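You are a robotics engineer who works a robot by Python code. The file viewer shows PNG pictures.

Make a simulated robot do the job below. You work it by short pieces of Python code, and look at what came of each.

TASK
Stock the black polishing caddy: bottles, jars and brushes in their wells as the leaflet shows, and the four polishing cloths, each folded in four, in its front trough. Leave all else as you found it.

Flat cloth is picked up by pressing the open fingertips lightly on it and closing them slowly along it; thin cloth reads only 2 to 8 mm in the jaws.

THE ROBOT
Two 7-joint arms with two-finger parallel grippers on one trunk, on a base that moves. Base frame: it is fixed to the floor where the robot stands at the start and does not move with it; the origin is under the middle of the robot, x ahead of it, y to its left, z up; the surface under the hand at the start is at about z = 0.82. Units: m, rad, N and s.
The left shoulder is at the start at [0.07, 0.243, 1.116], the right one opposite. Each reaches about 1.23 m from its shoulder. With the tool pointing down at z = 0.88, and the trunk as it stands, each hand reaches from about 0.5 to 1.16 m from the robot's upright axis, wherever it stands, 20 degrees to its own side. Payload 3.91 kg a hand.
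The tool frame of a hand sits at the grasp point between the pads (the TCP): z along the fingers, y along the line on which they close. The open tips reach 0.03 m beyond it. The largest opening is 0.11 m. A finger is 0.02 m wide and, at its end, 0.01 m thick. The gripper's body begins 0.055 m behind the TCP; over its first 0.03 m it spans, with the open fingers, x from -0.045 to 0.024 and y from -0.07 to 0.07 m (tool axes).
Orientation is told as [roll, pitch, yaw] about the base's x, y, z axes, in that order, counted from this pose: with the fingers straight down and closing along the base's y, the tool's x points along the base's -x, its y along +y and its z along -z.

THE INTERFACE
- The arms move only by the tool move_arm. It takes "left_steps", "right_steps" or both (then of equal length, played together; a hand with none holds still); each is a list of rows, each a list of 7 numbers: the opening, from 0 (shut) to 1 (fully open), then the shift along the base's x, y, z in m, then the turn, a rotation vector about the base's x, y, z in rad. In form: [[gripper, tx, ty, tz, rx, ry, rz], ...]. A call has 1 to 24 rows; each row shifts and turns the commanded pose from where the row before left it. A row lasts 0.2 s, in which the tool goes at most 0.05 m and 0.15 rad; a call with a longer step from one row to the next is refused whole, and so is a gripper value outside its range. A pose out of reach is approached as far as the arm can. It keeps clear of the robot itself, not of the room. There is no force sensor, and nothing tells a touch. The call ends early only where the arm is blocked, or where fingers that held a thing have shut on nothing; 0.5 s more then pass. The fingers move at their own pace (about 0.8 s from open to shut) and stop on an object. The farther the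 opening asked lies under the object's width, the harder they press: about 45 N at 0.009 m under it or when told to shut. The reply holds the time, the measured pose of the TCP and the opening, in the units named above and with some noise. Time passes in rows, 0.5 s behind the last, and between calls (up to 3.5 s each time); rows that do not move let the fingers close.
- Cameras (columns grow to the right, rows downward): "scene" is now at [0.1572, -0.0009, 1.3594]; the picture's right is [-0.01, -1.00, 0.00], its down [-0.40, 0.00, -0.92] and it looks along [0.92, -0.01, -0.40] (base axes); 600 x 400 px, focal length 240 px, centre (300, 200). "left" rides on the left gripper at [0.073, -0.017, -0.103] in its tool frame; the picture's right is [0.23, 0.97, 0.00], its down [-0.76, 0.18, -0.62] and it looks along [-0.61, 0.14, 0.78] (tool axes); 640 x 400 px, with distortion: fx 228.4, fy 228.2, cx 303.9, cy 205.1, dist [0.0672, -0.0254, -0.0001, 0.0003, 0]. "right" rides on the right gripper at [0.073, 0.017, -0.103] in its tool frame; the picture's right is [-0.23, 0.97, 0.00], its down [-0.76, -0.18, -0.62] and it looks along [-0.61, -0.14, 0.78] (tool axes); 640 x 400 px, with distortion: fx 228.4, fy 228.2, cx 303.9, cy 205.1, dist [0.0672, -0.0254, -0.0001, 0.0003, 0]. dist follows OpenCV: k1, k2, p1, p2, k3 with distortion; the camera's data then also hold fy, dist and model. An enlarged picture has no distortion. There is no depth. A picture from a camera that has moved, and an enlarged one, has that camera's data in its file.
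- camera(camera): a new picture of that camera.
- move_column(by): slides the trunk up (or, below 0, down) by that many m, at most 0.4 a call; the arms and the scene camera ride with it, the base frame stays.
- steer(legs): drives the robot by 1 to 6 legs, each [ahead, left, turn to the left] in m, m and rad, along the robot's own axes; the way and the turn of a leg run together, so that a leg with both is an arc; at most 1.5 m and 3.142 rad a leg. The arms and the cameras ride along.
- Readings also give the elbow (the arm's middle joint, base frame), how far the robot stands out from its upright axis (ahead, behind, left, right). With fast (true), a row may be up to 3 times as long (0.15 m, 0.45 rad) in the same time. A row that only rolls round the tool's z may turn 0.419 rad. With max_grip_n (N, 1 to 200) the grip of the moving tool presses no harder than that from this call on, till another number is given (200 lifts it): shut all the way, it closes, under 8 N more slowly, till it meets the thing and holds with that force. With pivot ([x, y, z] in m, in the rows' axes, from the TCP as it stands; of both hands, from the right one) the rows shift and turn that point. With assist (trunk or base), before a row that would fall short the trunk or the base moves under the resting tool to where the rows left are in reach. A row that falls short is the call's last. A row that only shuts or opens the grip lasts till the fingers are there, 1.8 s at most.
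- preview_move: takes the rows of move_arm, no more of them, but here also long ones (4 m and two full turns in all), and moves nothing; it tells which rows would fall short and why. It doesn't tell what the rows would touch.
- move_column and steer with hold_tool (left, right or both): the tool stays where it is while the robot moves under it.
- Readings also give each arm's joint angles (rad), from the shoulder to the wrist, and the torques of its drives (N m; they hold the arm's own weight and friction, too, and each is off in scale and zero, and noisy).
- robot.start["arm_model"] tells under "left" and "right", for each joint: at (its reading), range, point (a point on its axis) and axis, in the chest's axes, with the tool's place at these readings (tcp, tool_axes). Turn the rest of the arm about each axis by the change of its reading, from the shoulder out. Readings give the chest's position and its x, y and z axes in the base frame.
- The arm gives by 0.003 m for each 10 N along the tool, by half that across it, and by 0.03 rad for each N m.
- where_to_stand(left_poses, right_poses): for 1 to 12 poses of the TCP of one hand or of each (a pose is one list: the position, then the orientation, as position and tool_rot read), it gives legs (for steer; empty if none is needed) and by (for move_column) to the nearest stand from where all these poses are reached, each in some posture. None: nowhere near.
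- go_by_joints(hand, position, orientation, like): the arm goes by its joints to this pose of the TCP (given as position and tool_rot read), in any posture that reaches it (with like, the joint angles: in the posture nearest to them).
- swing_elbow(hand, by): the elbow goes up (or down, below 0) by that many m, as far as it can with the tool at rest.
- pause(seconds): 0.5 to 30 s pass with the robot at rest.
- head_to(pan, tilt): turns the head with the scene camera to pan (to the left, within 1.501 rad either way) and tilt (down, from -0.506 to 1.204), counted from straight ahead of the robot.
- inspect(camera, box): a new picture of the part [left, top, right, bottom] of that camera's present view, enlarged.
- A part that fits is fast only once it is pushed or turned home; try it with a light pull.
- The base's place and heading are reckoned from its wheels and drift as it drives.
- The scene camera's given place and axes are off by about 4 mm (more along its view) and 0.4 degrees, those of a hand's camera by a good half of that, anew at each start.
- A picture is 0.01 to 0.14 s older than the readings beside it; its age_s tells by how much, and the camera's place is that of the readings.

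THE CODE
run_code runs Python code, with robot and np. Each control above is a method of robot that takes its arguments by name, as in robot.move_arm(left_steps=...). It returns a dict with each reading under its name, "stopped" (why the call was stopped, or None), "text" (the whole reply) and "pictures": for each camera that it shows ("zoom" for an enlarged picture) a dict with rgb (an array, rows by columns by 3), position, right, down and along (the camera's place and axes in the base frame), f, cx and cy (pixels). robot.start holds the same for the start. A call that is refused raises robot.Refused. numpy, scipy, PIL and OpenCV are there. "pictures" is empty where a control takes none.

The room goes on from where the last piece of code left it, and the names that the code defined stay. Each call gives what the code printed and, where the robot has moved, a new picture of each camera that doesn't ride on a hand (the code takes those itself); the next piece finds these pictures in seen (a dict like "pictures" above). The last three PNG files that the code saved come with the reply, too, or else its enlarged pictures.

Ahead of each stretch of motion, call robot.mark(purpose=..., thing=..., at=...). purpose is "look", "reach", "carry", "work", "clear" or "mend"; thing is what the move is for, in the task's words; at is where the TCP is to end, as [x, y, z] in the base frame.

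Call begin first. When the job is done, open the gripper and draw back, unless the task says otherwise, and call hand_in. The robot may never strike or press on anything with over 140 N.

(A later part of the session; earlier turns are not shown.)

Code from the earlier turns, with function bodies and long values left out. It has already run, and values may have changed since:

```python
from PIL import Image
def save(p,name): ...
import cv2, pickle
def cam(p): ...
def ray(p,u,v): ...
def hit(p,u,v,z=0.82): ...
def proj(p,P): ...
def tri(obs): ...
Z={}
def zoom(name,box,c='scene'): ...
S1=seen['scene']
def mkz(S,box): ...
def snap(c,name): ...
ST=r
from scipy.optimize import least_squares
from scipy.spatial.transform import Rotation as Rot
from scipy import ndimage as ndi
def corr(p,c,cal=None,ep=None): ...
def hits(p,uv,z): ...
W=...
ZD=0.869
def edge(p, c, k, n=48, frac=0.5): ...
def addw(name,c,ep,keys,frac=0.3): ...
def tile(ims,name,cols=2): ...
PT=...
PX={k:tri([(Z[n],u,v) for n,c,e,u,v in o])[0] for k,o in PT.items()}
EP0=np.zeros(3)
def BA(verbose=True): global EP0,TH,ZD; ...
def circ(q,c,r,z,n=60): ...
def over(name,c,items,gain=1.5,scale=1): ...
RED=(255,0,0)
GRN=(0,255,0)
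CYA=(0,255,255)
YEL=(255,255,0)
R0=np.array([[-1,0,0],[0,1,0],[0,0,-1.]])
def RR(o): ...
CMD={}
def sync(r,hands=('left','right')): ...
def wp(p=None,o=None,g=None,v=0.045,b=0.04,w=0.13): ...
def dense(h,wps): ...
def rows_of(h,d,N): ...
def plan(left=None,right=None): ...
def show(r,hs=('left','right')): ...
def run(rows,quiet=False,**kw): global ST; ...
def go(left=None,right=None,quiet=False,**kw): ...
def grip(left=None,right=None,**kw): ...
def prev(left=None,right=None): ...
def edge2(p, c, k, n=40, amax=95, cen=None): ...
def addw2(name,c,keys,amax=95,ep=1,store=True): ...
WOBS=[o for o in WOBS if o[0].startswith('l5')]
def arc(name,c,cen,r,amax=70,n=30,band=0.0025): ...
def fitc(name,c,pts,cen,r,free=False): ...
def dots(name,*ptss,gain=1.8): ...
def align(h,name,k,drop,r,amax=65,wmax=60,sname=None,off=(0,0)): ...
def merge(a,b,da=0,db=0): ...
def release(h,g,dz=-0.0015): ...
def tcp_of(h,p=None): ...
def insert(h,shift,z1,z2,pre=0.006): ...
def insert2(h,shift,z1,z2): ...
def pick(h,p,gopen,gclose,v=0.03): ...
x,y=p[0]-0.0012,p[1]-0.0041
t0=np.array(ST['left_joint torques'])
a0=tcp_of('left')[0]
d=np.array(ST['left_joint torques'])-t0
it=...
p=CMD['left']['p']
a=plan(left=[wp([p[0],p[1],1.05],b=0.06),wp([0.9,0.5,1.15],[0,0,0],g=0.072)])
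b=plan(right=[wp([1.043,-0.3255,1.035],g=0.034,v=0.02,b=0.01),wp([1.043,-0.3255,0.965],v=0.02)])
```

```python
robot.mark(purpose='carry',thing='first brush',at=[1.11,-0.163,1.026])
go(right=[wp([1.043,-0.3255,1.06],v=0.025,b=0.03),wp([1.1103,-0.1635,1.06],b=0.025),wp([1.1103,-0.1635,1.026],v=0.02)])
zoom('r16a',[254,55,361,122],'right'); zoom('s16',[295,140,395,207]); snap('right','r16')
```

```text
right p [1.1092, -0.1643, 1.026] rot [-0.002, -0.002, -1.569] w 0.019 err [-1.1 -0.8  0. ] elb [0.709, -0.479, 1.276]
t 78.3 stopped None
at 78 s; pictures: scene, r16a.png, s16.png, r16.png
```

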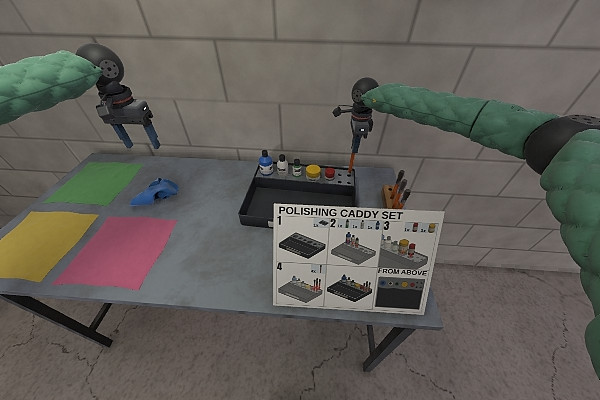

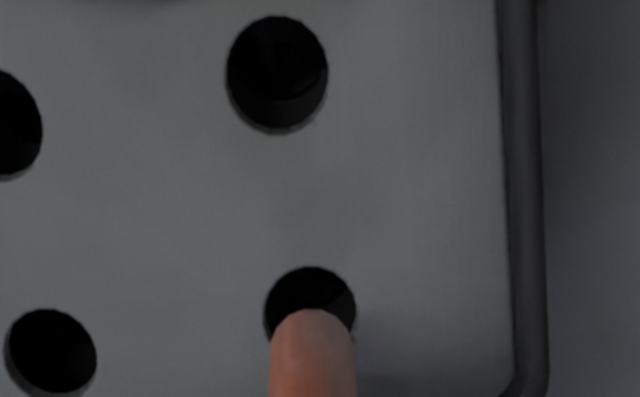

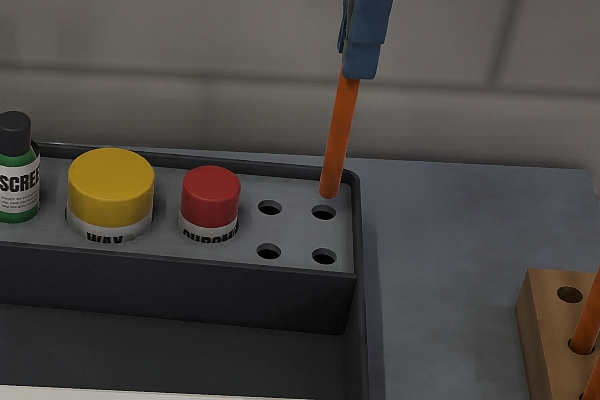

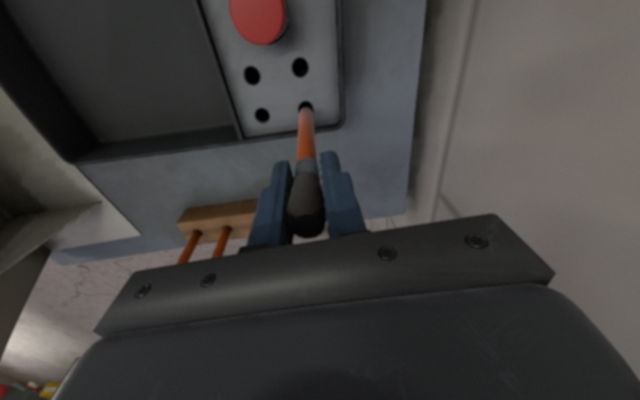

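```python
def arcb(name,c,cen,r,amax=75,n=24,band=0.003):
    p=Z[name]; q=corr(p,c); im=np.asarray(p['rgb'],float); g=ndi.gaussian_filter(im[...,0]-0.7*im[...,2],0.8); H,Wd=g.shape
    a0=np.arctan2(q['position'][1]-cen[1],q['position'][0]-cen[0]); pts=[]
    for a in a0+np.radians(np.linspace(-amax,amax,n)):
        uv=np.array([proj(q,[cen[0]+s*np.cos(a),cen[1]+s*np.sin(a),cen[2]]) for s in (r+band,r-band)])
        uv=uv[0]+np.linspace(0,1,100)[:,None]*(uv[1]-uv[0])
        v=ndi.map_coordinates(g,[uv[:,1],uv[:,0]],order=1); d=np.gradient(ndi.gaussian_filter1d(v,2)); i=np.argmax(d)
        if 2<i<97: pts.append(uv[i])
    return np.array(pts)
def alignb(hn,sn,k,drop,r=0.007):
    tcp=np.array(ST['right_position']); A=[];ims=[]
    for nm,c in [(hn,'right'),(sn,'scene')]:
        cen=tcp-[0,0,drop]
        for band in (0.006,0.003,0.002):
            a=arcb(nm,c,cen,r,band=band); x,sd=fitc(nm,c,a,cen,r); cen=np.array([x[0],x[1],cen[2]])
        e=edge2(Z[nm],c,k,amax=70); w,sw=fitc(nm,c,e,[W[k][0],W[k][1],ZD],W[k][2])
        print(nm,'sd',round(sd*1000,2),round(sw*1000,2),'rfree',fitc(nm,c,a,cen,r,True)[0][2].round(4),'well-model',1000*(w[:2]-W[k][:2]),'shift',1000*(w[:2]-x[:2]))
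        A.append((corr(Z[nm],c),a,w[:2])); ims.append(dots(nm,a,e))
    f=lambda x:np.concatenate([np.linalg.norm(hits(q,a,x[2])[:,:2]-(w-x[:2]),axis=1)-r for q,a,w in A])
    s=least_squares(f,[0,0,tcp[2]-drop],loss='soft_l1',f_scale=0.0002,x_scale=0.001)
    print('shift',s.x[:2]*1000,'foot z',s.x[2],'drop',tcp[2]-s.x[2],'sd',np.std(s.fun)*1000); tile(ims,'t1.png'); return s.x
sh=alignb('r16a','s16','hFR',0.143)
```

```text
r16a sd 0.07 0.03 rfree 0.0072 well-model [ 0.2749 -0.7555] shift [0.3043 1.529 ]
s16 sd 0.36 0.16 rfree 0.0063 well-model [ 0.1624 -0.0534] shift [-5.1332  1.5076]
shift [0.0757 0.4186] foot z 0.887120482867814 drop 0.13887951713218605 sd 0.2638457611917041
at 78 s; pictures: t1.png
```

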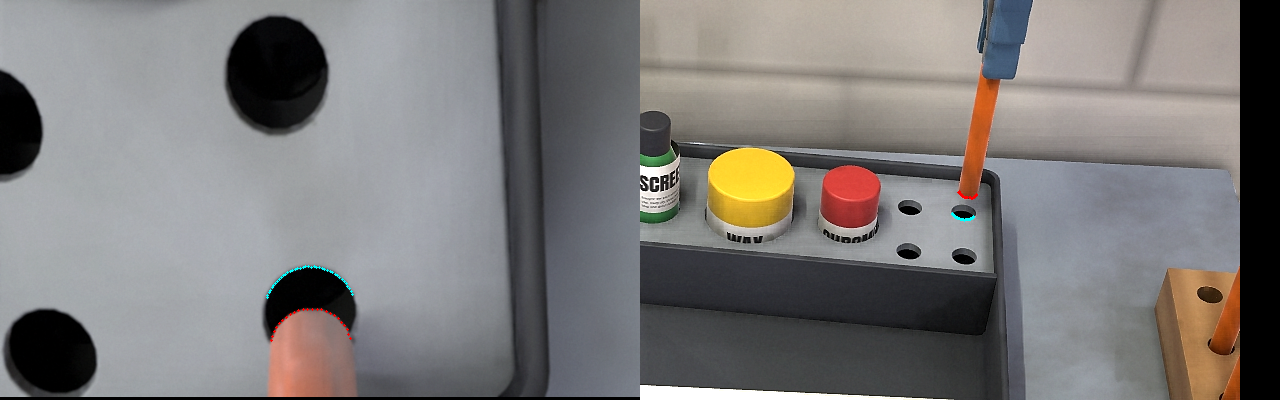

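```python
def brush_in(sh):
    drop=ST['right_position'][2]-sh[2]
    insert2('right',sh[:2],0.862+drop,0.8245+drop)
    robot.mark(purpose='clear',thing='brush',at=list(map(float,CMD['right']['p']+[0,0,0.075])))
    grip(right=0.029,quiet=True)
def brush_get(b,k,via,name):
    robot.mark(purpose='reach',thing=name,at=[float(PX[b][0]),float(PX[b][1]),0.965])
    p=CMD['right']['p']; x,y=PX[b][0]+0.0005,PX[b][1]+0.0003
    a=plan(right=[wp([p[0],p[1],1.055],v=0.03,b=0.025),wp([x,y,1.055],g=0.034,b=0.025),wp([x,y,0.965],v=0.02)])
    run(a); grip(right=0.011); assert 0.015<ST['right_grip_width']<0.023
    X,Y=W[k][0]+0.0008,W[k][1]
    robot.mark(purpose='carry',thing=name,at=[float(X),float(Y),1.02])
    go(right=[wp([x,y,1.06],v=0.025,b=0.03)]+[wp(v+[1.06],b=0.05) for v in via]+[wp([X,Y,1.06],b=0.02),wp([X,Y,1.02],v=0.02)])
    zoom('rb',[254,70,361,137],'right'); zoom('sb',[295,140,395,207])
    return alignb('rb','sb',k,0.139)
brush_in(sh)
sh=brush_get('b3','hFL',[[1.03,-0.13]],'second brush')
```

```text
right p [1.1097, -0.1641, 1.0012] rot [-0.002, -0.004, -1.569] w 0.0192 err [-0.7 -1.   0.3] elb [0.709, -0.476, 1.264]
t 79.7 stopped None
dtorque [-0.83 -0.34  1.01  0.93  0.26 -0.19 -0.08]
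right p [1.1102, -0.1633, 0.9646] rot [-0.004, -0.002, -1.571] w 0.019 err [-0.2 -0.2  1.2] elb [0.71, -0.47, 1.246]
t 80.8 stopped None
dtorque [-1.79  2.41 -0.85  1.02  0.09  0.04  0.09]
right p [0.9928, -0.3224, 0.965] rot [-0.005, -0.002, -1.569] w 0.0331 err [-0.8 -0.1  0. ] elb [0.598, -0.63, 1.259]
t 84.8 stopped None
right p [0.9929, -0.3226, 0.9659] rot [-0.005, -0.004, -1.569] w 0.0192 err [-0.7 -0.3  0.9] elb [0.599, -0.63, 1.259]
t 85.6 stopped None
right p [1.1131, -0.1267, 1.0204] rot [-0.005, -0.004, -1.569] w 0.0192 err [-0.3 -1.6  0.4] elb [0.721, -0.451, 1.272]
t 89.2 stopped None
rb sd 0.04 0.04 rfree 0.007 well-model [ 0.7466 -1.5898] shift [-0.2397  0.4549]
sb sd 0.67 0.11 rfree 0.0055 well-model [ 0.1485 -0.2183] shift [-0.4403  0.2803]
shift [-0.2467  0.3893] foot z 0.8815689070790538 drop 0.1388310929209462 sd 0.467689709055202
at 89 s; pictures: scene, rb.png, sb.png, t1.png
```

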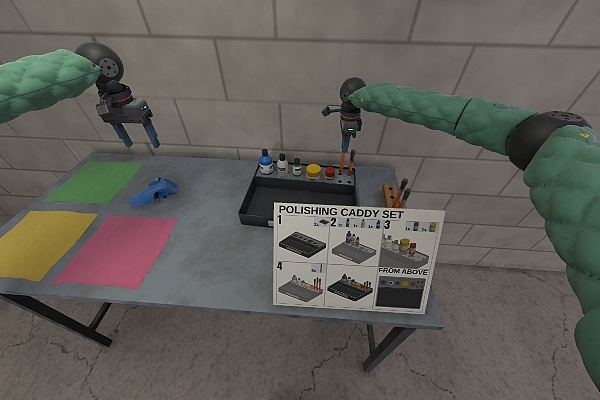

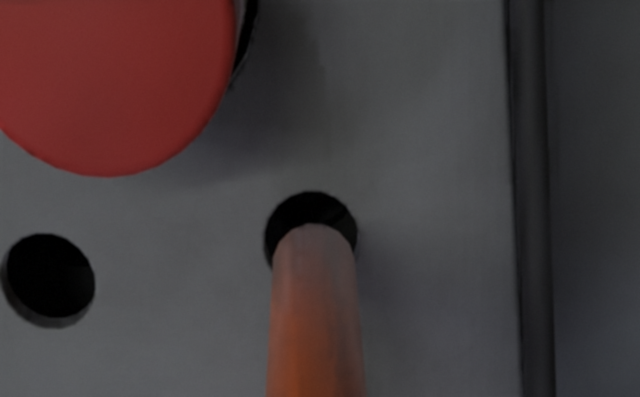

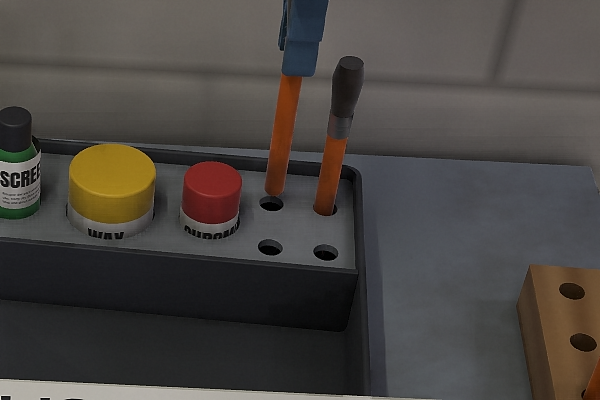

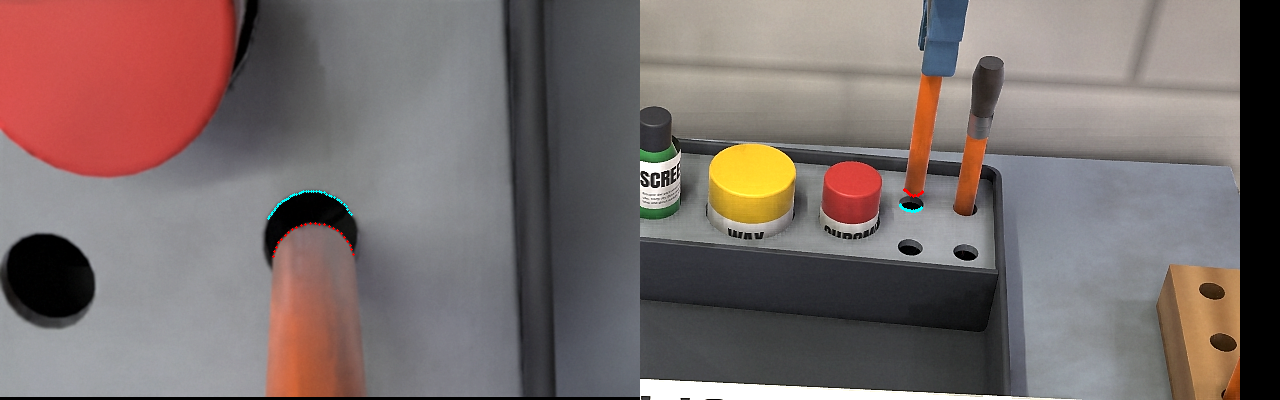

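```python
robot.mark(purpose='carry',thing='second brush',at=[1.113,-0.126,0.964])
brush_in(sh)
sh=brush_get('b2','hNR',[],'third brush')
```

```text
right p [1.1127, -0.1263, 1.0014] rot [-0.005, -0.004, -1.569] w 0.0192 err [-0.4 -1.5  0.6] elb [0.721, -0.449, 1.263]
t 90.4 stopped None
dtorque [ 0.62  0.99 -1.29  1.45 -0.04 -0.15  0.11]
right p [1.1127, -0.1265, 0.9649] rot [-0.002, -0.003, -1.569] w 0.0192 err [-0.4 -1.7  1.6] elb [0.721, -0.445, 1.245]
t 91.7 stopped None
dtorque [-0.41  1.01 -3.09  0.69  0.16  0.09  0.07]
right p [0.9426, -0.3199, 0.9652] rot [-0.002, 0.002, -1.569] w 0.0321 err [-0.8 -0.7  0.2] elb [0.571, -0.654, 1.26]
t 96.1 stopped None
right p [0.9429, -0.3201, 0.9662] rot [-0.002, 0.0, -1.569] w 0.0192 err [-0.5 -0.9  1.2] elb [0.571, -0.654, 1.26]
t 96.9 stopped None
right p [1.062, -0.1595, 1.021] rot [-0.002, 0.0, -1.567] w 0.0192 err [-0.5 -0.4  1. ] elb [0.693, -0.509, 1.273]
t 99.6 stopped None
rb sd 0.04 0.04 rfree 0.007 well-model [ 0.362 -0.558] shift [-0.6567 -0.7193]
sb sd 0.7 0.2 rfree 0.0056 well-model [-0.0438  0.1142] shift [-0.1611 -0.7294]
shift [-0.6346 -0.6139] foot z 0.8815947632047392 drop 0.13940523679526073 sd 0.4977766144119365
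at 100 s; pictures: scene, rb.png, sb.png, t1.png
```

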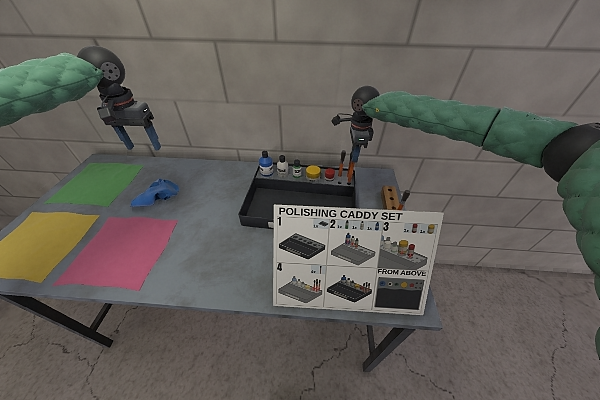

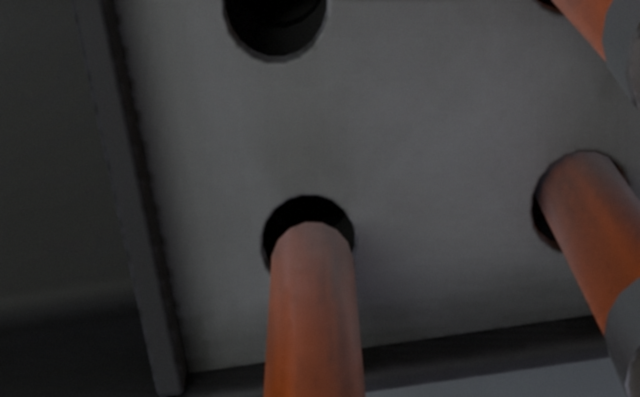

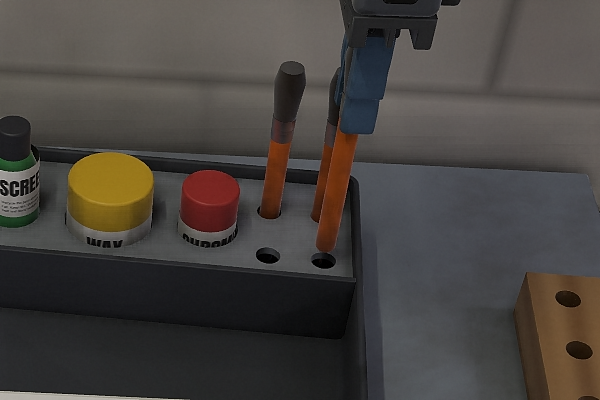

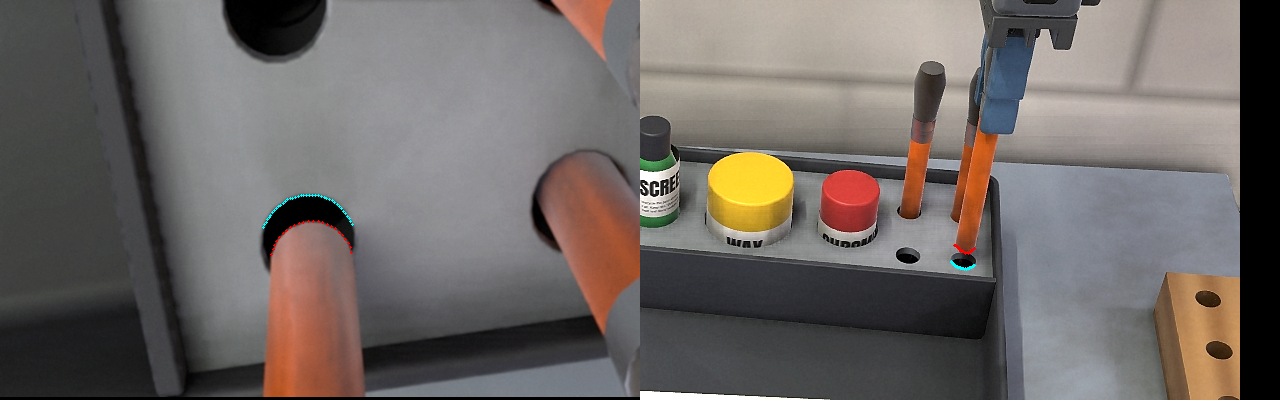

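```python
robot.mark(purpose='carry',thing='third brush',at=[1.062,-0.16,0.964])
brush_in(sh)
sh=brush_get('b1','hNL',[[0.99,-0.122]],'fourth brush')
```

```text
right p [1.0608, -0.1608, 1.0021] rot [-0.002, 0.0, -1.569] w 0.0192 err [-1.1 -1.   0.7] elb [0.693, -0.509, 1.269]
t 100.9 stopped None
dtorque [ 1.11 -0.31 -0.42  0.71  0.13  0.38 -0.13]
right p [1.0616, -0.1604, 0.9652] rot [-0.002, -0.002, -1.569] w 0.0192 err [-0.3 -0.6  1.3] elb [0.694, -0.503, 1.251]
t 102.1 stopped None
dtorque [-0.86 -0.13 -1.56  1.17  0.03 -0.2  -0.16]
right p [0.8927, -0.317, 0.9648] rot [-0.005, -0.007, -1.569] w 0.0352 err [-0.5 -1.2 -0.2] elb [0.548, -0.674, 1.265]
t 106.1 stopped None
right p [0.8928, -0.3169, 0.966] rot [-0.002, -0.004, -1.569] w 0.0192 err [-0.4 -1.1  1. ] elb [0.547, -0.674, 1.265]
t 106.9 stopped None
right p [1.065, -0.1216, 1.0205] rot [-0.002, -0.004, -1.567] w 0.0192 err [-0.6 -0.4  0.5] elb [0.707, -0.482, 1.276]
t 110.1 stopped None
rb sd 0.04 0.05 rfree 0.007 well-model [ 0.4428 -1.3575] shift [-0.5455 -1.132 ]
sb sd 0.75 0.11 rfree 0.0055 well-model [-0.1493 -0.0467] shift [-0.8294 -0.5253]
shift [-0.5557 -1.1397] foot z 0.8816157439604649 drop 0.13888425603953503 sd 0.5418343304033477
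at 110 s; pictures: scene, rb.png, sb.png, t1.png
```

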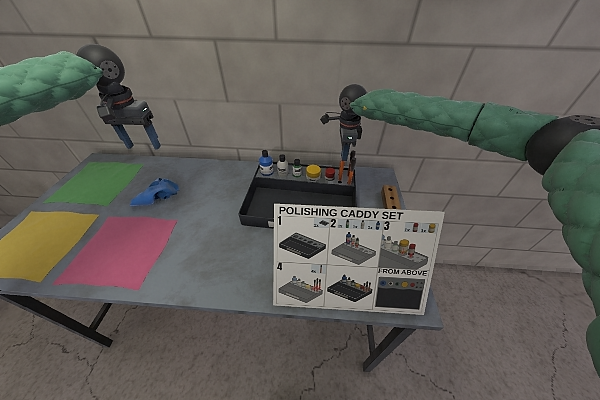

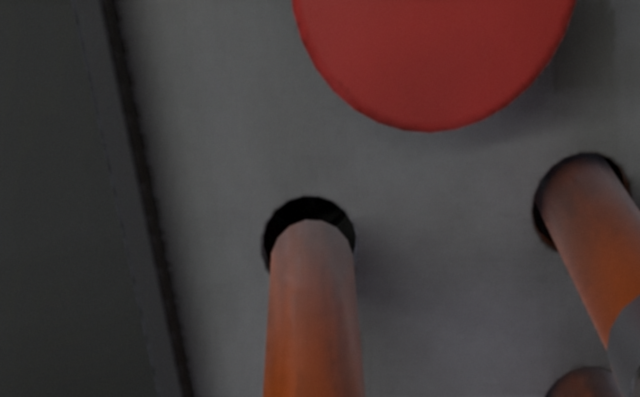

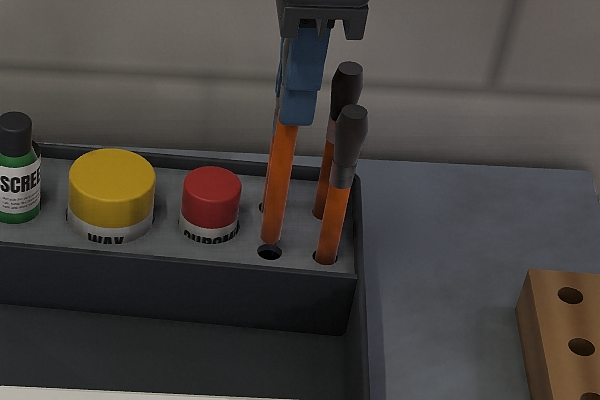

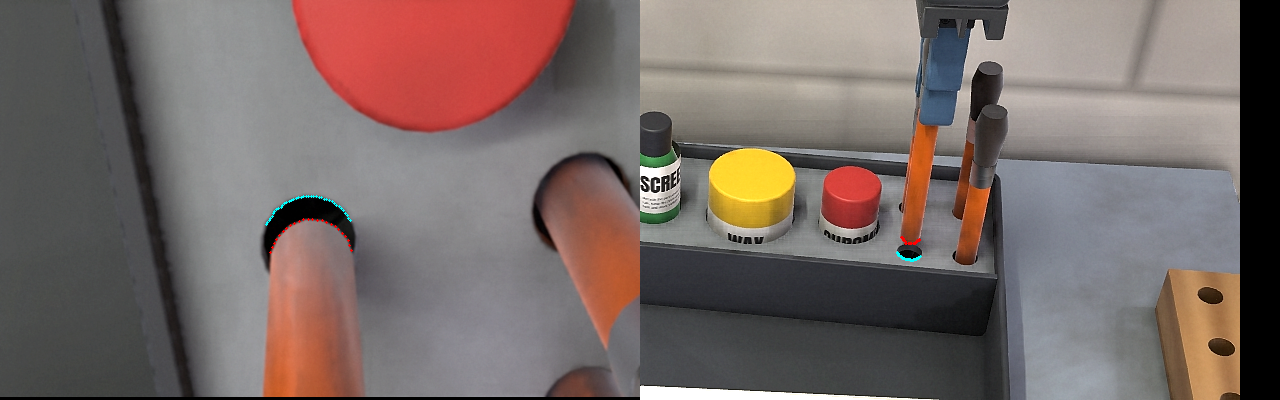

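```python
robot.mark(purpose='carry',thing='fourth brush',at=[1.065,-0.122,0.964])
brush_in(sh*[1,0.85,1])
p=CMD['right']['p']
go(right=[wp([p[0],p[1],1.07],v=0.03,b=0.03),wp([0.9,-0.08,1.2],[0,0,-0.5],g=0.05)])
zoom('s20',[232,135,367,225]); snap('left','l20'); zoom('l20a',[300,130,460,230],'left')
print(ST['text'])
```

```text
right p [1.0646, -0.1231, 1.0013] rot [-0.002, -0.002, -1.567] w 0.0192 err [-0.5 -0.9  0.4] elb [0.707, -0.481, 1.267]
t 111.4 stopped None
dtorque [-0.26 -1.53 -0.69  0.47  0.05 -0.11  0.02]
right p [1.0645, -0.123, 0.965] rot [-0.004, -0.004, -1.567] w 0.0192 err [-0.6 -0.8  1.6] elb [0.707, -0.477, 1.249]
t 112.4 stopped None
dtorque [-2.54 -0.64 -2.14  0.74 -0.3  -0.2   0.03]
right p [0.8992, -0.0809, 1.201] rot [-0.003, -0.003, -0.497] w 0.0492 err [-0.8 -0.9  1. ] elb [0.676, -0.536, 1.356]
t 116.3 stopped None
time_s: 116.3
left_position: [0.8987, 0.5011, 1.15]
left_tool_rot: [-0.002, -0.002, 0.005]
left_grip_width: 0.072
left_joint angles: [1.597, 1.216, -1.539, 1.784, 1.587, -1.614, 0.574]
left_joint torques: [32.28, -1.6, 20.09, 0.74, 0.13, -0.21, -0.27]
left_elbow: [0.446, 0.736, 1.321]
right_position: [0.8992, -0.0809, 1.201]
right_tool_rot: [-0.003, -0.003, -0.497]
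right_grip_width: 0.0492
right_joint angles: [1.66, 0.639, -1.524, 1.847, -1.485, 1.646, -1.433]
right_joint torques: [55.8, -5.27, 13.01, -2.46, -0.38, 0.13, 0.13]
right_elbow: [0.676, -0.536, 1.356]
right joints allow a turn about the tool's z of: [4.363, -1.396]
trunk travel left (down, up): [-0.759, 0.181]
robot x, y, heading: [0.1536, -0.0003, 0.001]
stands out: [0.8, 0.27, 0.82, 0.61]
chest position: [0.1651, 0.0028, 1.3134]
chest axes: [[1.0, -0.0012, -0.0095], [0.0012, 1.0, -0.0025], [0.0095, 0.0025, 1.0]]
head pan, tilt: [0.051, 0.778]
at 116 s; pictures: scene, s20.png, l20.png, l20a.png
```

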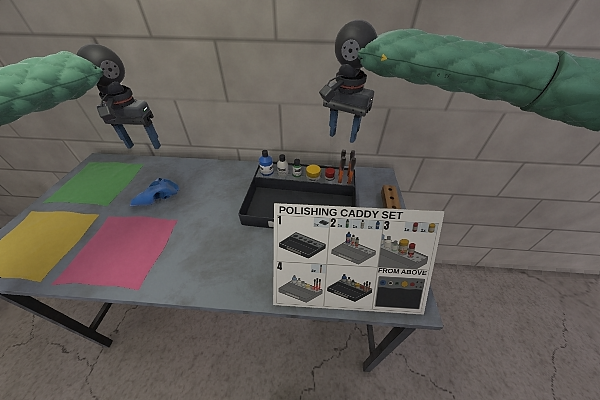

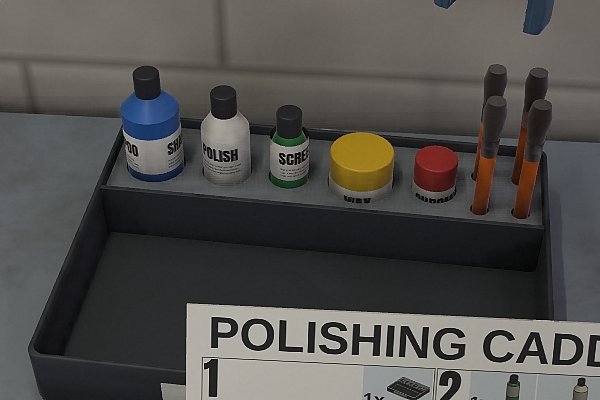

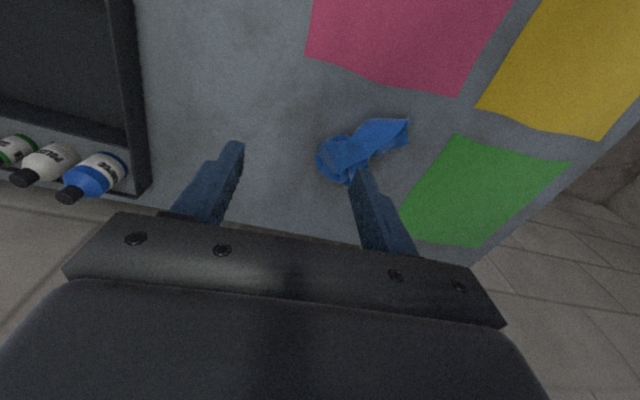

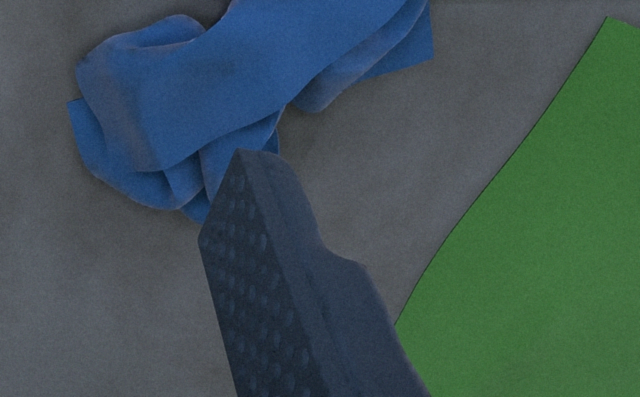

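```python
q=corr(S1,'scene'); print('room corner',hit(q,108,170,0),'dark thing',hit(q,92,251,0),'leg',hit(q,187,275,0))
q=corr(Z['s20'],'scene')
for n,u,v,z in [('NL rim in',34,351,.878),('div L',105,191,.873),('div R',543,229,.873),('floor FL',110,233,.823),('floor FR',536,272,.823),('floor NL',62,355,.823)]: print(n,hit(q,u,v,z))
q=corr(Z['lz1'],'left',ep=EP0)
for n,u,v,z in [('NL rim in',468,172,.878),('NR rim in',46,43,.878)]: print(n,hit(q,u,v,z))
zoom('s20c',[0,140,225,290]); 
Image.fromarray(S1['rgb'][140:300,40:280].astype(np.uint8)).resize((720,480),Image.BICUBIC).save('t1.png')
print(robot.where_to_stand(left_poses=[[.73,.735,.85,0,0,-1.57],[.74,1.05,.85,0,0,-1.57],[1.06,1.04,.85,0,0,-1.57]],right_poses=[[.73,.535,.85,0,0,-1.57],[.74,.85,.85,0,0,-1.57],[1.06,.84,.85,0,0,-1.57],[.99,.94,.85,0,0,0],[.94,-.1,1.0,0,0,0],[.94,.05,.86,0,0,0]])['text'])
```

```text
room corner [1.3243 2.6447 0.    ] dark thing [0.5361 1.9044 0.    ] leg [0.6267 1.0776 0.    ]
NL rim in [0.8588 0.2472 0.878 ]
div L [1.0648 0.2282 0.873 ]
div R [ 1.0349 -0.1766  0.873 ]
floor FL [1.0615 0.229  0.823 ]
floor FR [ 1.0305 -0.1779  0.823 ]
floor NL [0.9033 0.2425 0.823 ]
NL rim in [0.8605 0.2441 0.878 ]
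NR rim in [ 0.8275 -0.1574  0.878 ]
legs: [[0.225, 0.6, 0.0]]
by: 0.0
at 116 s; pictures: scene, s20c.png, t1.png
```

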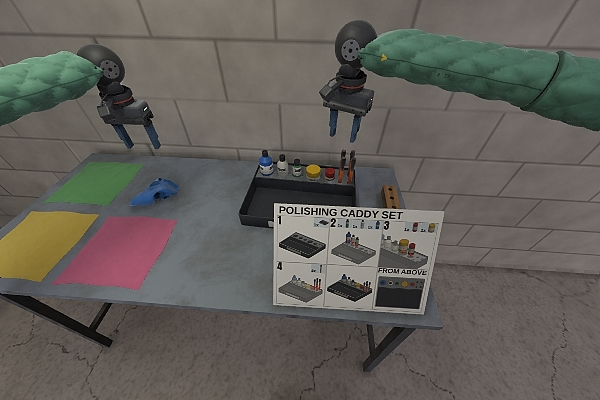

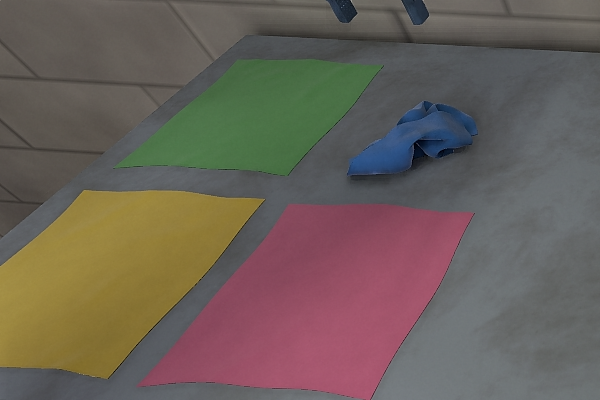

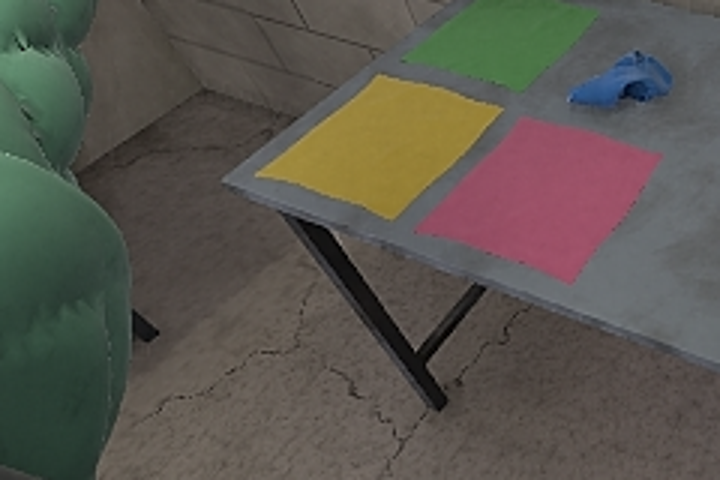

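```python
AM=robot.start['arm_model']
def fk(h,q,chest):
    m=AM[h]; T=np.eye(4); pts=[]
    for i in range(7):
        pts.append((T@np.r_[m['point'][i],1])[:3])
        R=Rot.from_rotvec(np.array(m['axis'][i])*(q[i]-m['at'][i])).as_matrix(); A=np.eye(4); A[:3,:3]=R; A[:3,3]=m['point'][i]-R@m['point'][i]; T=T@A
    Cp,Cr=chest
    return Cp+Cr@(T@np.r_[m['tcp'],1])[:3],Cr@T[:3,:3]@np.array(m['tool_axes']).T,np.array([Cp+Cr@p for p in pts])
def chest_now(): return np.array(ST['chest position']),np.array(ST['chest axes']).T
for h in ('left','right'):
    p,R,pts=fk(h,ST[h+'_joint angles'],chest_now()); print(p,ST[h+'_position'],Rot.from_matrix(R@R0.T).as_euler('xyz'),pts[3])
def ik(h,p,o,chest,q0=None,ez=None):
    q0=np.array(ST[h+'_joint angles'] if q0 is None else q0); rg=np.array(AM[h]['range']); Rt=RR(o).as_matrix()@R0
    def f(q):
        a,R,pts=fk(h,q,chest); e=[(a-p)*10,Rot.from_matrix(R@Rt.T).as_rotvec()*2,(q-q0)*0.01]
        if ez is not None: e.append([(pts[3][2]-ez)*0.5])
        return np.concatenate(e)
    s=least_squares(f,np.clip(q0,rg[:,0]+.051,rg[:,1]-.051),bounds=(rg[:,0]+.05,rg[:,1]-.05)); a,R,pts=fk(h,s.x,chest)
    return s.x,np.linalg.norm(a-p),pts
ch=(np.array([0.18,0.68,1.35]),np.eye(3))
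for h,p,o,ez in [('left',[.73,.735,.85],[0,0,-1.57],None),('left',[.74,1.05,.85],[0,0,-1.57],None),('left',[1.06,1.04,.85],[0,0,-1.57],None),('right',[.73,.535,.85],[0,0,-1.57],None),('right',[.74,.85,.85],[0,0,-1.57],None),('right',[1.06,.84,.85],[0,0,-1.57],None),('right',[.99,.94,.85],[0,0,0],None),('right',[.8,.95,.85],[0,0,0],None),('right',[.94,-.1,1.0],[0,0,0],None),('right',[.94,.03,.86],[0,0,0],None),('right',[.94,.03,.86],[0,0,0],1.35)]:
    q,e,pts=ik(h,np.array(p),o,ch,ez=ez); print(h,p,np.round(q,2),round(e,4),'elb',pts[3],'wr',pts[5])
```

```text
[0.8894 0.5008 1.1575] [0.8987, 0.5011, 1.15] [-0.0041 -0.0113  0.0044] [0.4475 0.7391 1.3195]
[ 0.8889 -0.081   1.2086] [0.8992, -0.0809, 1.201] [ 0.0007 -0.0117 -0.4972] [ 0.6777 -0.533   1.358 ]
left [0.73, 0.735, 0.85] [ 1.24  0.62 -1.86  2.03  1.11 -1.28 -0.05] 0.0 elb [0.6741 1.2068 1.1975] wr [0.7299 0.735  1.04  ]
left [0.74, 1.05, 0.85] [ 1.26  1.16 -1.88  2.05  1.17 -1.12 -0.57] 0.0 elb [0.4714 1.4051 1.2686] wr [0.7399 1.0499 1.04  ]
left [1.06, 1.04, 0.85] [ 1.27  0.73 -1.69  1.25  1.45 -1.21 -1.01] 0.0 elb [0.6468 1.2556 1.2226] wr [1.06   1.0399 1.04  ]
right [0.73, 0.535, 0.85] [ 1.07  0.81 -1.65  2.08 -2.09  1.37 -0.23] 0.0 elb [0.5881 0.0701 1.159 ] wr [0.7301 0.5351 1.04  ]
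right [0.74, 0.85, 0.85] [ 1.07  0.22 -1.64  1.76 -2.08  1.49  0.  ] 0.0 elb [0.71   0.3536 1.0965] wr [0.7401 0.8501 1.04  ]
right [1.06, 0.84, 0.85] [ 1.25  0.01 -1.68  0.91 -1.75  1.29 -0.62] 0.0 elb [0.753  0.4714 1.1825] wr [1.0601 0.84   1.04  ]
right [0.99, 0.94, 0.85] [ 1.27 -0.1  -1.76  0.97 -1.73  1.28 -2.02] 0.0 elb [0.7482 0.5278 1.189 ] wr [0.99 0.94 1.04]
right [0.8, 0.95, 0.85] [ 1.25  0.   -1.81  1.47 -1.86  1.31 -1.6 ] 0.0 elb [0.7517 0.4715 1.1788] wr [0.8  0.95 1.04]
right [0.94, -0.1, 1.0] [ 1.55  1.23 -1.89  1.29 -1.57  1.24 -2.95] 0.0105 elb [ 0.4529 -0.0605  1.3383] wr [ 0.9306 -0.0746  1.1896]
right [0.94, 0.03, 0.86] [ 1.25  1.12 -1.72  1.33 -1.6   1.13 -2.92] 0.0 elb [ 0.4924 -0.0339  1.2648] wr [0.94 0.03 1.05]
right [0.94, 0.03, 0.86] [ 1.63  1.04 -2.32  1.33 -1.33  0.92 -2.94] 0.0 elb [ 0.5391 -0.0139  1.3466] wr [0.9399 0.03   1.05  ]
at 116 s; pictures: none, as the robot has not moved
```

```python
for rp in ([[.73,.535,.85,0,0,-1.57]],[[.74,.85,.85,0,0,-1.57]],[[1.06,.84,.85,0,0,-1.57]],[[.99,.94,.85,0,0,0]],[[.99,.94,.85,0,0,0],[.94,-.1,1.0,0,0,-0.1]],[[1.06,.84,.85,0,0,-1.57],[.94,-.1,1.0,0,0,-0.1]],[[.8,.95,.85,0,0,0],[.94,-.1,1.0,0,0,-0.1]]):
    print(rp,robot.where_to_stand(right_poses=rp)['text'].replace('\n',' '))
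# the same poses relative to the present stand (as if the base stood 0.68 further left)
d=np.array([-0.015,-0.68,0])
for p,o in [([.73,.535,.85],-1.57),([.74,.85,.85],-1.57),([1.06,.84,.85],-1.57),([.99,.94,.85],0),([.8,.95,.85],0),([.94,-.1,1.0],-0.1),([.94,.03,.86],-0.08)]:
    print(p,end=' '); prev(right=[wp(np.array(p)+d,[0,0,o])])
for p,o in [([.73,.735,.85],-1.57),([.74,1.05,.85],-1.57),([1.06,1.04,.85],-1.57)]:
    print(p,end=' '); prev(left=[wp(np.array(p)+d,[0,0,o])])
```

```text
[[0.73, 0.535, 0.85, 0, 0, -1.57]] legs: [[0.075, 0.15, 0.0]] by: 0.0
[[0.74, 0.85, 0.85, 0, 0, -1.57]] legs: [[0.15, 0.375, 0.0]] by: -0.1
[[1.06, 0.84, 0.85, 0, 0, -1.57]] legs: [[0.375, 0.45, 0.0]] by: 0.0
[[0.99, 0.94, 0.85, 0, 0, 0]] legs: [[0.375, 0.525, 0.0]] by: 0.0
[[0.99, 0.94, 0.85, 0, 0, 0], [0.94, -0.1, 1.0, 0, 0, -0.1]] legs: [[0.375, 0.525, 0.0]] by: 0.0
[[1.06, 0.84, 0.85, 0, 0, -1.57], [0.94, -0.1, 1.0, 0, 0, -0.1]] legs: [[0.375, 0.45, 0.0]] by: 0.0
[[0.8, 0.95, 0.85, 0, 0, 0], [0.94, -0.1, 1.0, 0, 0, -0.1]] legs: [[0.15, 0.525, 0.0]] by: 0.0
[0.73, 0.535, 0.85] right every row is in reach
[0.74, 0.85, 0.85] right every row is in reach
[1.06, 0.84, 0.85] right every row is in reach
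[0.99, 0.94, 0.85] right every row is in reach
[0.8, 0.95, 0.85] right every row is in reach
[0.94, -0.1, 1.0] right right hand would fall short: row 1 (row 1: joint 7 at its end (1 is at the shoulder); short by 0.013 m and 0.017 rad; another posture of the arm reaches the last pose; with assist the robot looks for a place from which the rows are in reach)
[0.94, 0.03, 0.86] right every row is in reach
[0.73, 0.735, 0.85] left every row is in reach
[0.74, 1.05, 0.85] left every row is in reach
[1.06, 1.04, 0.85] left every row is in reach
at 116 s; pictures: scene
```

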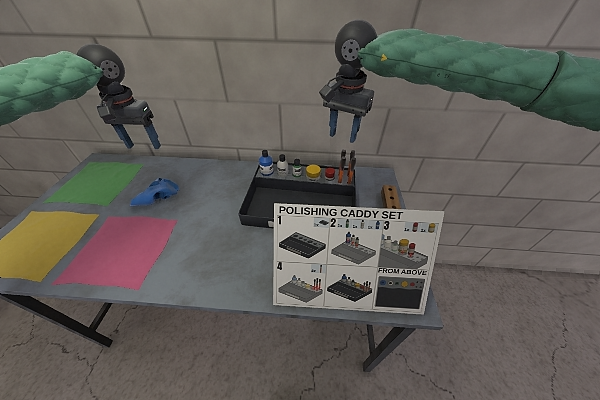

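```python
robot.mark(purpose='reach',thing='polishing cloths',at=[0.925,0.57,1.2])
r=robot.steer(legs=[[0.025,0.65,0]]); ST=r; print(r['text']); sync(r)
```

```text
time_s: 121.3
left_position: [0.9278, 1.149, 1.1497]
left_tool_rot: [-0.003, -0.002, -0.003]
left_grip_width: 0.072
left_joint angles: [1.597, 1.216, -1.539, 1.785, 1.587, -1.614, 0.574]
left_joint torques: [33.08, -2.05, 20.1, 2.44, 0.04, -0.26, -0.32]
left_elbow: [0.477, 1.387, 1.321]
right_position: [0.9232, 0.5675, 1.2009]
right_tool_rot: [-0.005, -0.003, -0.508]
right_grip_width: 0.0492
right_joint angles: [1.66, 0.637, -1.524, 1.845, -1.485, 1.648, -1.431]
right_joint torques: [55.09, -4.15, 14.83, -3.15, -0.38, 0.15, 0.1]
right_elbow: [0.697, 0.114, 1.356]
trunk travel left (down, up): [-0.759, 0.181]
robot x, y, heading: [0.1784, 0.6507, -0.008]
stands out: [0.8, 0.27, 0.82, 0.61]
chest position: [0.19, 0.6571, 1.3134]
chest axes: [[0.9999, -0.0104, -0.0095], [0.0104, 0.9999, -0.003], [0.0095, 0.0029, 1.0]]
head pan, tilt: [0.051, 0.778]
at 121 s; pictures: scene
```

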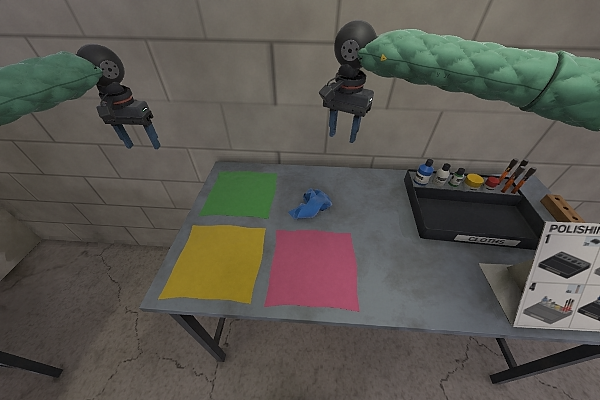

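```python
def projN(q,P):
    d=P-q['position']; a=d@q['along']; x=d@q['right']/a; y=d@q['down']/a
    if q.get('dist') is not None and 'dist' in q:
        k=q['dist']; r2=x*x+y*y; s=1+k[0]*r2+k[1]*r2*r2; x,y=x*s,y*s
    return np.stack([q['cx']+q['f']*x,q['cy']+q.get('fy',q['f'])*y],-1)
def ortho(q,x0,x1,y0,y1,z=0.821,res=0.0005,grid=0.05,gain=1.4):
    X,Y=np.meshgrid(np.arange(x1,x0,-res),np.arange(y1,y0,-res),indexing='ij')
    uv=projN(q,np.stack([X,Y,X*0+z],-1)).astype(np.float32)
    im=cv2.remap(np.asarray(q['rgb']).astype(np.uint8),uv[...,0],uv[...,1],cv2.INTER_CUBIC); raw=im.copy()
    im=np.ascontiguousarray(np.clip(im*gain,0,255).astype(np.uint8))
    if grid:
        for x in np.arange(np.ceil(x0/grid)*grid,x1,grid):
            v=int(round((x1-x)/res)); cv2.putText(im,'%.2f'%x,(2,v-2),0,0.4,(255,255,255),1)
            for y in np.arange(np.ceil(y0/grid)*grid,y1,grid): cv2.drawMarker(im,(int(round((y1-y)/res)),v),(255,255,255),cv2.MARKER_CROSS,6,1)
        for y in np.arange(np.ceil(y0/grid)*grid,y1,grid): cv2.putText(im,'%.2f'%y,(int((y1-y)/res)-14,12),0,0.4,(255,255,255),1)
    return im,raw,X,Y
def zoomat(name,x0,x1,y0,y1,c='scene',z0=0.82,z1=0.85):
    q=corr(robot.camera(camera=c)['pictures'][c],c); H,Wd=q['rgb'].shape[:2]
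    uv=projN(q,np.array([[x,y,z] for x in (x0,x1) for y in (y0,y1) for z in (z0,z1)]))
    b=[max(0,int(uv[:,0].min())),max(0,int(uv[:,1].min())),min(Wd,int(uv[:,0].max())+1),min(H,int(uv[:,1].max())+1)]
    return corr(zoom(name,b,c),c)
HUE=dict(pink=(160,178),yel=(18,32),green=(45,75),blue=(98,118))
def mask(raw,col):
    h=cv2.cvtColor(cv2.GaussianBlur(raw,(3,3),0),cv2.COLOR_RGB2HSV); a,b=HUE[col]
    m=((h[...,0]>=a)&(h[...,0]<=b)&(h[...,1]>(110 if col=='blue' else 70))&(h[...,2]>25)).astype(np.uint8)
    m=cv2.morphologyEx(m,cv2.MORPH_OPEN,np.ones((3,3))); n,l,st,_=cv2.connectedComponentsWithStats(m)
    return ndi.binary_fill_holes(l==1+np.argmax(st[1:,4]))
def meas(col,x0,x1,y0,y1,name='m',z=0.821,c='scene',q=None,out='t1.png'):
    if q is None: q=zoomat(name,x0,x1,y0,y1,c)
    im,raw,X,Y=ortho(q,x0,x1,y0,y1,z); m=mask(raw,col); P=np.stack([X[m],Y[m]],1)
    cs=[P[np.argmax(P@d)] for d in ([-1,-1],[1,-1],[1,1],[-1,1])]
    rect=cv2.minAreaRect((P*1000).astype(np.float32))
    print(col,'corners NR FR FL NL',np.array(cs).round(4).tolist(),'centroid',P.mean(0),'area',round(m.sum()*0.0005**2,4),'rect',np.round(rect[1]),round(rect[2],1))
    Image.fromarray(im).save(out); return np.array(cs),P
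PK,_=meas('pink',0.56,0.90,0.46,0.80,out='t1.png')
YL,_=meas('yel',0.57,0.91,0.78,1.12,out='t2.png')
GR,_=meas('green',0.89,1.23,0.77,1.11,out='t3.png')
q=zoomat('cadz',0.8,1.2,-0.22,0.3,z1=0.9); Image.fromarray(ortho(q,0.8,1.2,-0.22,0.3,z=0.878,res=0.0007,gain=2.2)[0]).save('t4.png')
for n in ['t1.png','t3.png','t4.png']: Image.open(n).save('o'+n)
```

```text
pink corners NR FR FL NL [[0.59, 0.501], [0.8625, 0.4965], [0.863, 0.7655], [0.5905, 0.7705]] centroid [0.731  0.6303] area 0.0727 rect [277. 283.] 89.0
yel corners NR FR FL NL [[0.598, 0.81], [0.871, 0.8065], [0.873, 1.076], [0.5985, 1.08]] centroid [0.7391 0.9397] area 0.0732 rect [278. 284.] 89.4
green corners NR FR FL NL [[0.9165, 0.8025], [1.19, 0.798], [1.1905, 1.066], [0.9175, 1.0715]] centroid [1.0585 0.9316] area 0.0727 rect [276. 286.] 88.9
at 121 s; pictures: ot1.png, ot3.png, ot4.png
```

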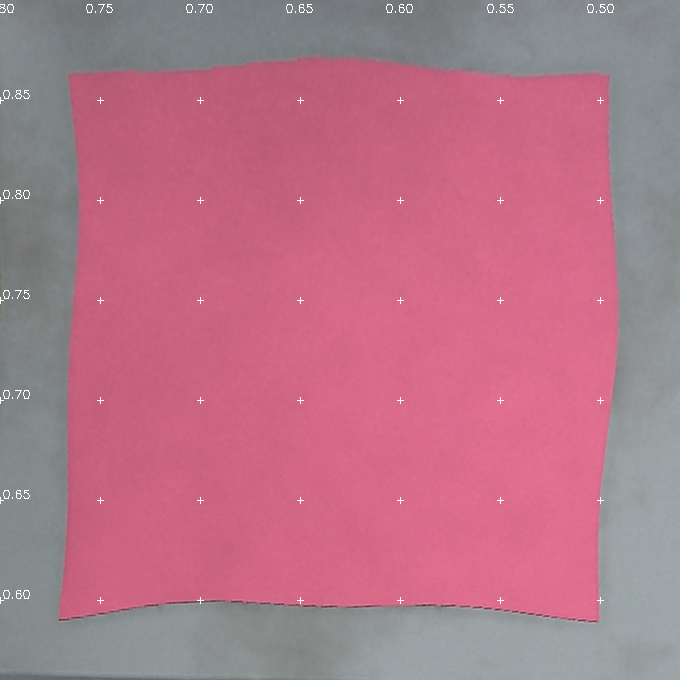

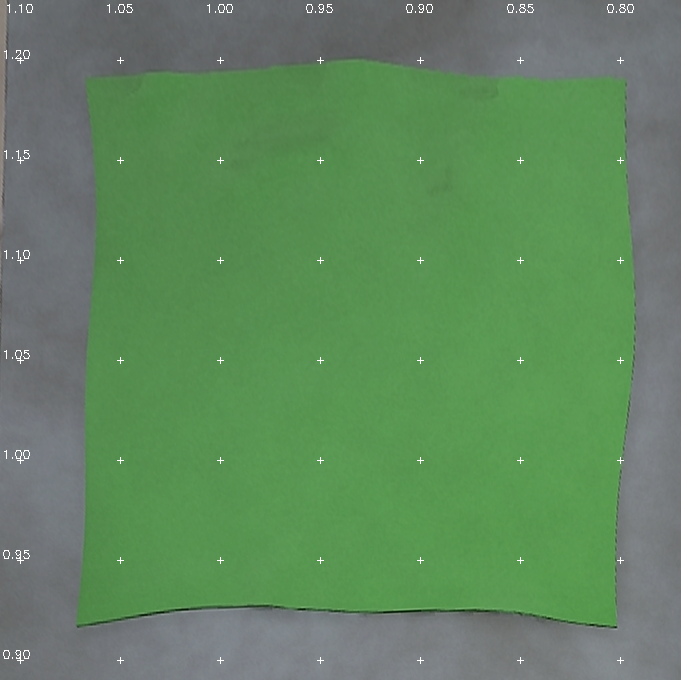

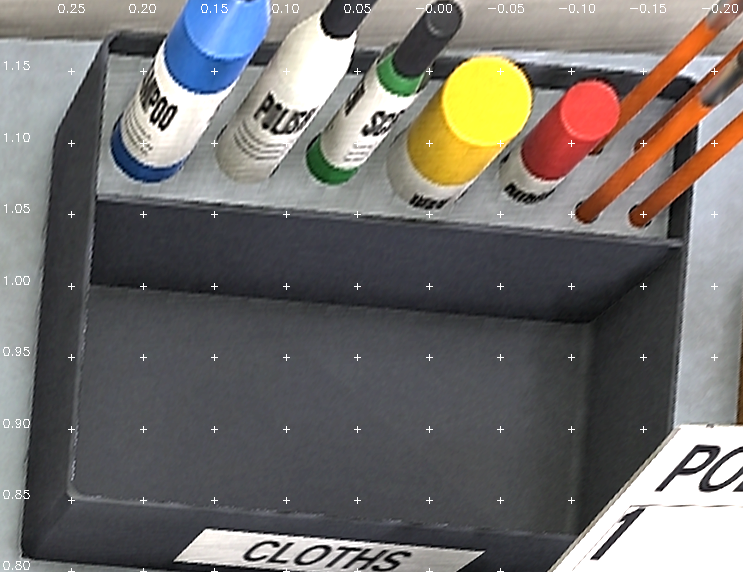

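```python
robot.mark(purpose='reach',thing='pink cloth',at=[0.729,0.538,0.87])
r=robot.swing_elbow(hand='right',by=0.12); ST=r; print(r['right_elbow'],r['right_position'],r['stopped'])
YA=-np.pi/2-0.017
L=[wp([0.731,0.728,0.96],[0,0,YA],0.05,b=0.06),wp([0.731,0.728,0.862],v=0.03)]
Rr=[wp([0.7275,0.538,0.96],[0,0,YA],0.05,b=0.06),wp([0.7275,0.538,0.862],v=0.03)]
prev(L,Rr)
go(L,Rr)
print(ST['left_joint torques'],ST['right_joint torques'],ST['right_joint angles'])
snap('left','l21'); snap('right','r21')
```

```text
[0.679, 0.125, 1.468] [0.9234, 0.566, 1.2005] None
left every row is in reach
right every row is in reach
left p [0.7313, 0.7272, 0.8618] rot [0.0, -0.002, -1.586] w 0.0521 err [ 0.3 -0.8 -0.2] elb [0.67, 1.21, 1.18]
right p [0.7272, 0.5379, 0.8613] rot [0.002, 0.0, -1.586] w 0.0492 err [-0.3 -0.1 -0.7] elb [0.692, 0.103, 1.304]
t 127.4 stopped None
[37.09, 3.22, 16.52, 7.54, 0.14, -0.07, -0.37] [48.43, -3.82, 10.68, 2.79, -0.38, 0.11, 0.07] [1.593, 0.648, -2.178, 2.169, -1.932, 1.079, 0.044]
at 127 s; pictures: scene, l21.png, r21.png
```

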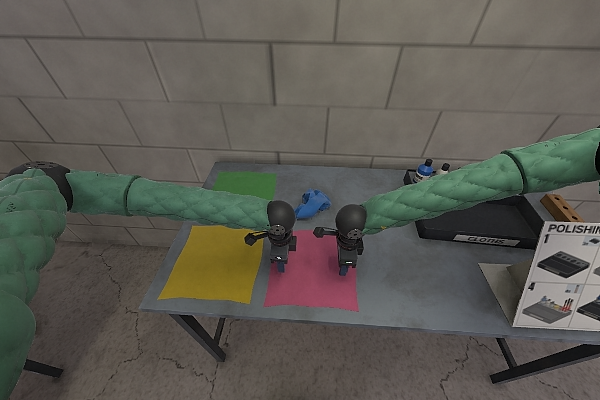

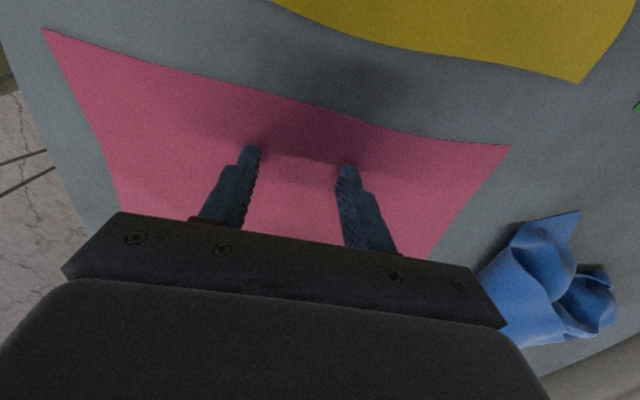

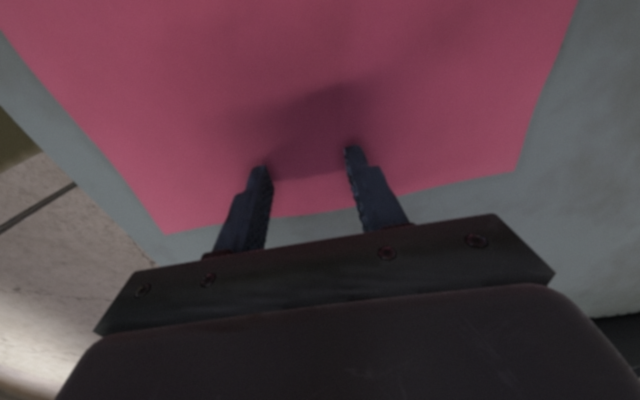

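```python
ql=corr(Z['l21'],'left'); qr=corr(Z['r21'],'right')
print([hit(ql,*u,0.821) for u in [(42,28),(513,145)]],[hit(qr,*u,0.821) for u in [(166,235),(518,171)]])
T0={h:np.array(ST[h+'_joint torques']) for h in ('left','right')}
def force(h,t0):
    q=np.array(ST[h+'_joint angles']); ch=chest_now(); p0=fk(h,q,ch)[0]
    J=np.array([(fk(h,q+1e-4*np.eye(7)[i],ch)[0]-p0)/1e-4 for i in range(7)])
    return -np.linalg.lstsq(J,np.array(ST[h+'_joint torques'])-t0,rcond=None)[0]
robot.mark(purpose='work',thing='pink cloth',at=[0.729,0.538,0.848])
go([wp([0.731,0.728,0.848],v=0.005)],[wp([0.7275,0.538,0.848],v=0.005)])
for h in T0: print(h,force(h,T0[h]))
```

```text
[array([0.5925, 0.7712, 0.821 ]), array([0.8637, 0.7674, 0.821 ])] [array([0.5926, 0.4986, 0.821 ]), array([0.8673, 0.4935, 0.821 ])]
left p [0.7312, 0.7269, 0.8514] rot [0.002, 0.0, -1.586] w 0.05 err [ 0.2 -1.1  3.4] elb [0.67, 1.208, 1.174]
right p [0.7272, 0.5379, 0.8515] rot [0.002, 0.0, -1.586] w 0.0492 err [-0.3 -0.1  3.5] elb [0.694, 0.107, 1.3]
t 128.8 stopped None
left [-0.8051  1.5112  9.1439]
right [-1.4531 -4.6126 13.7192]
at 129 s; pictures: scene
```

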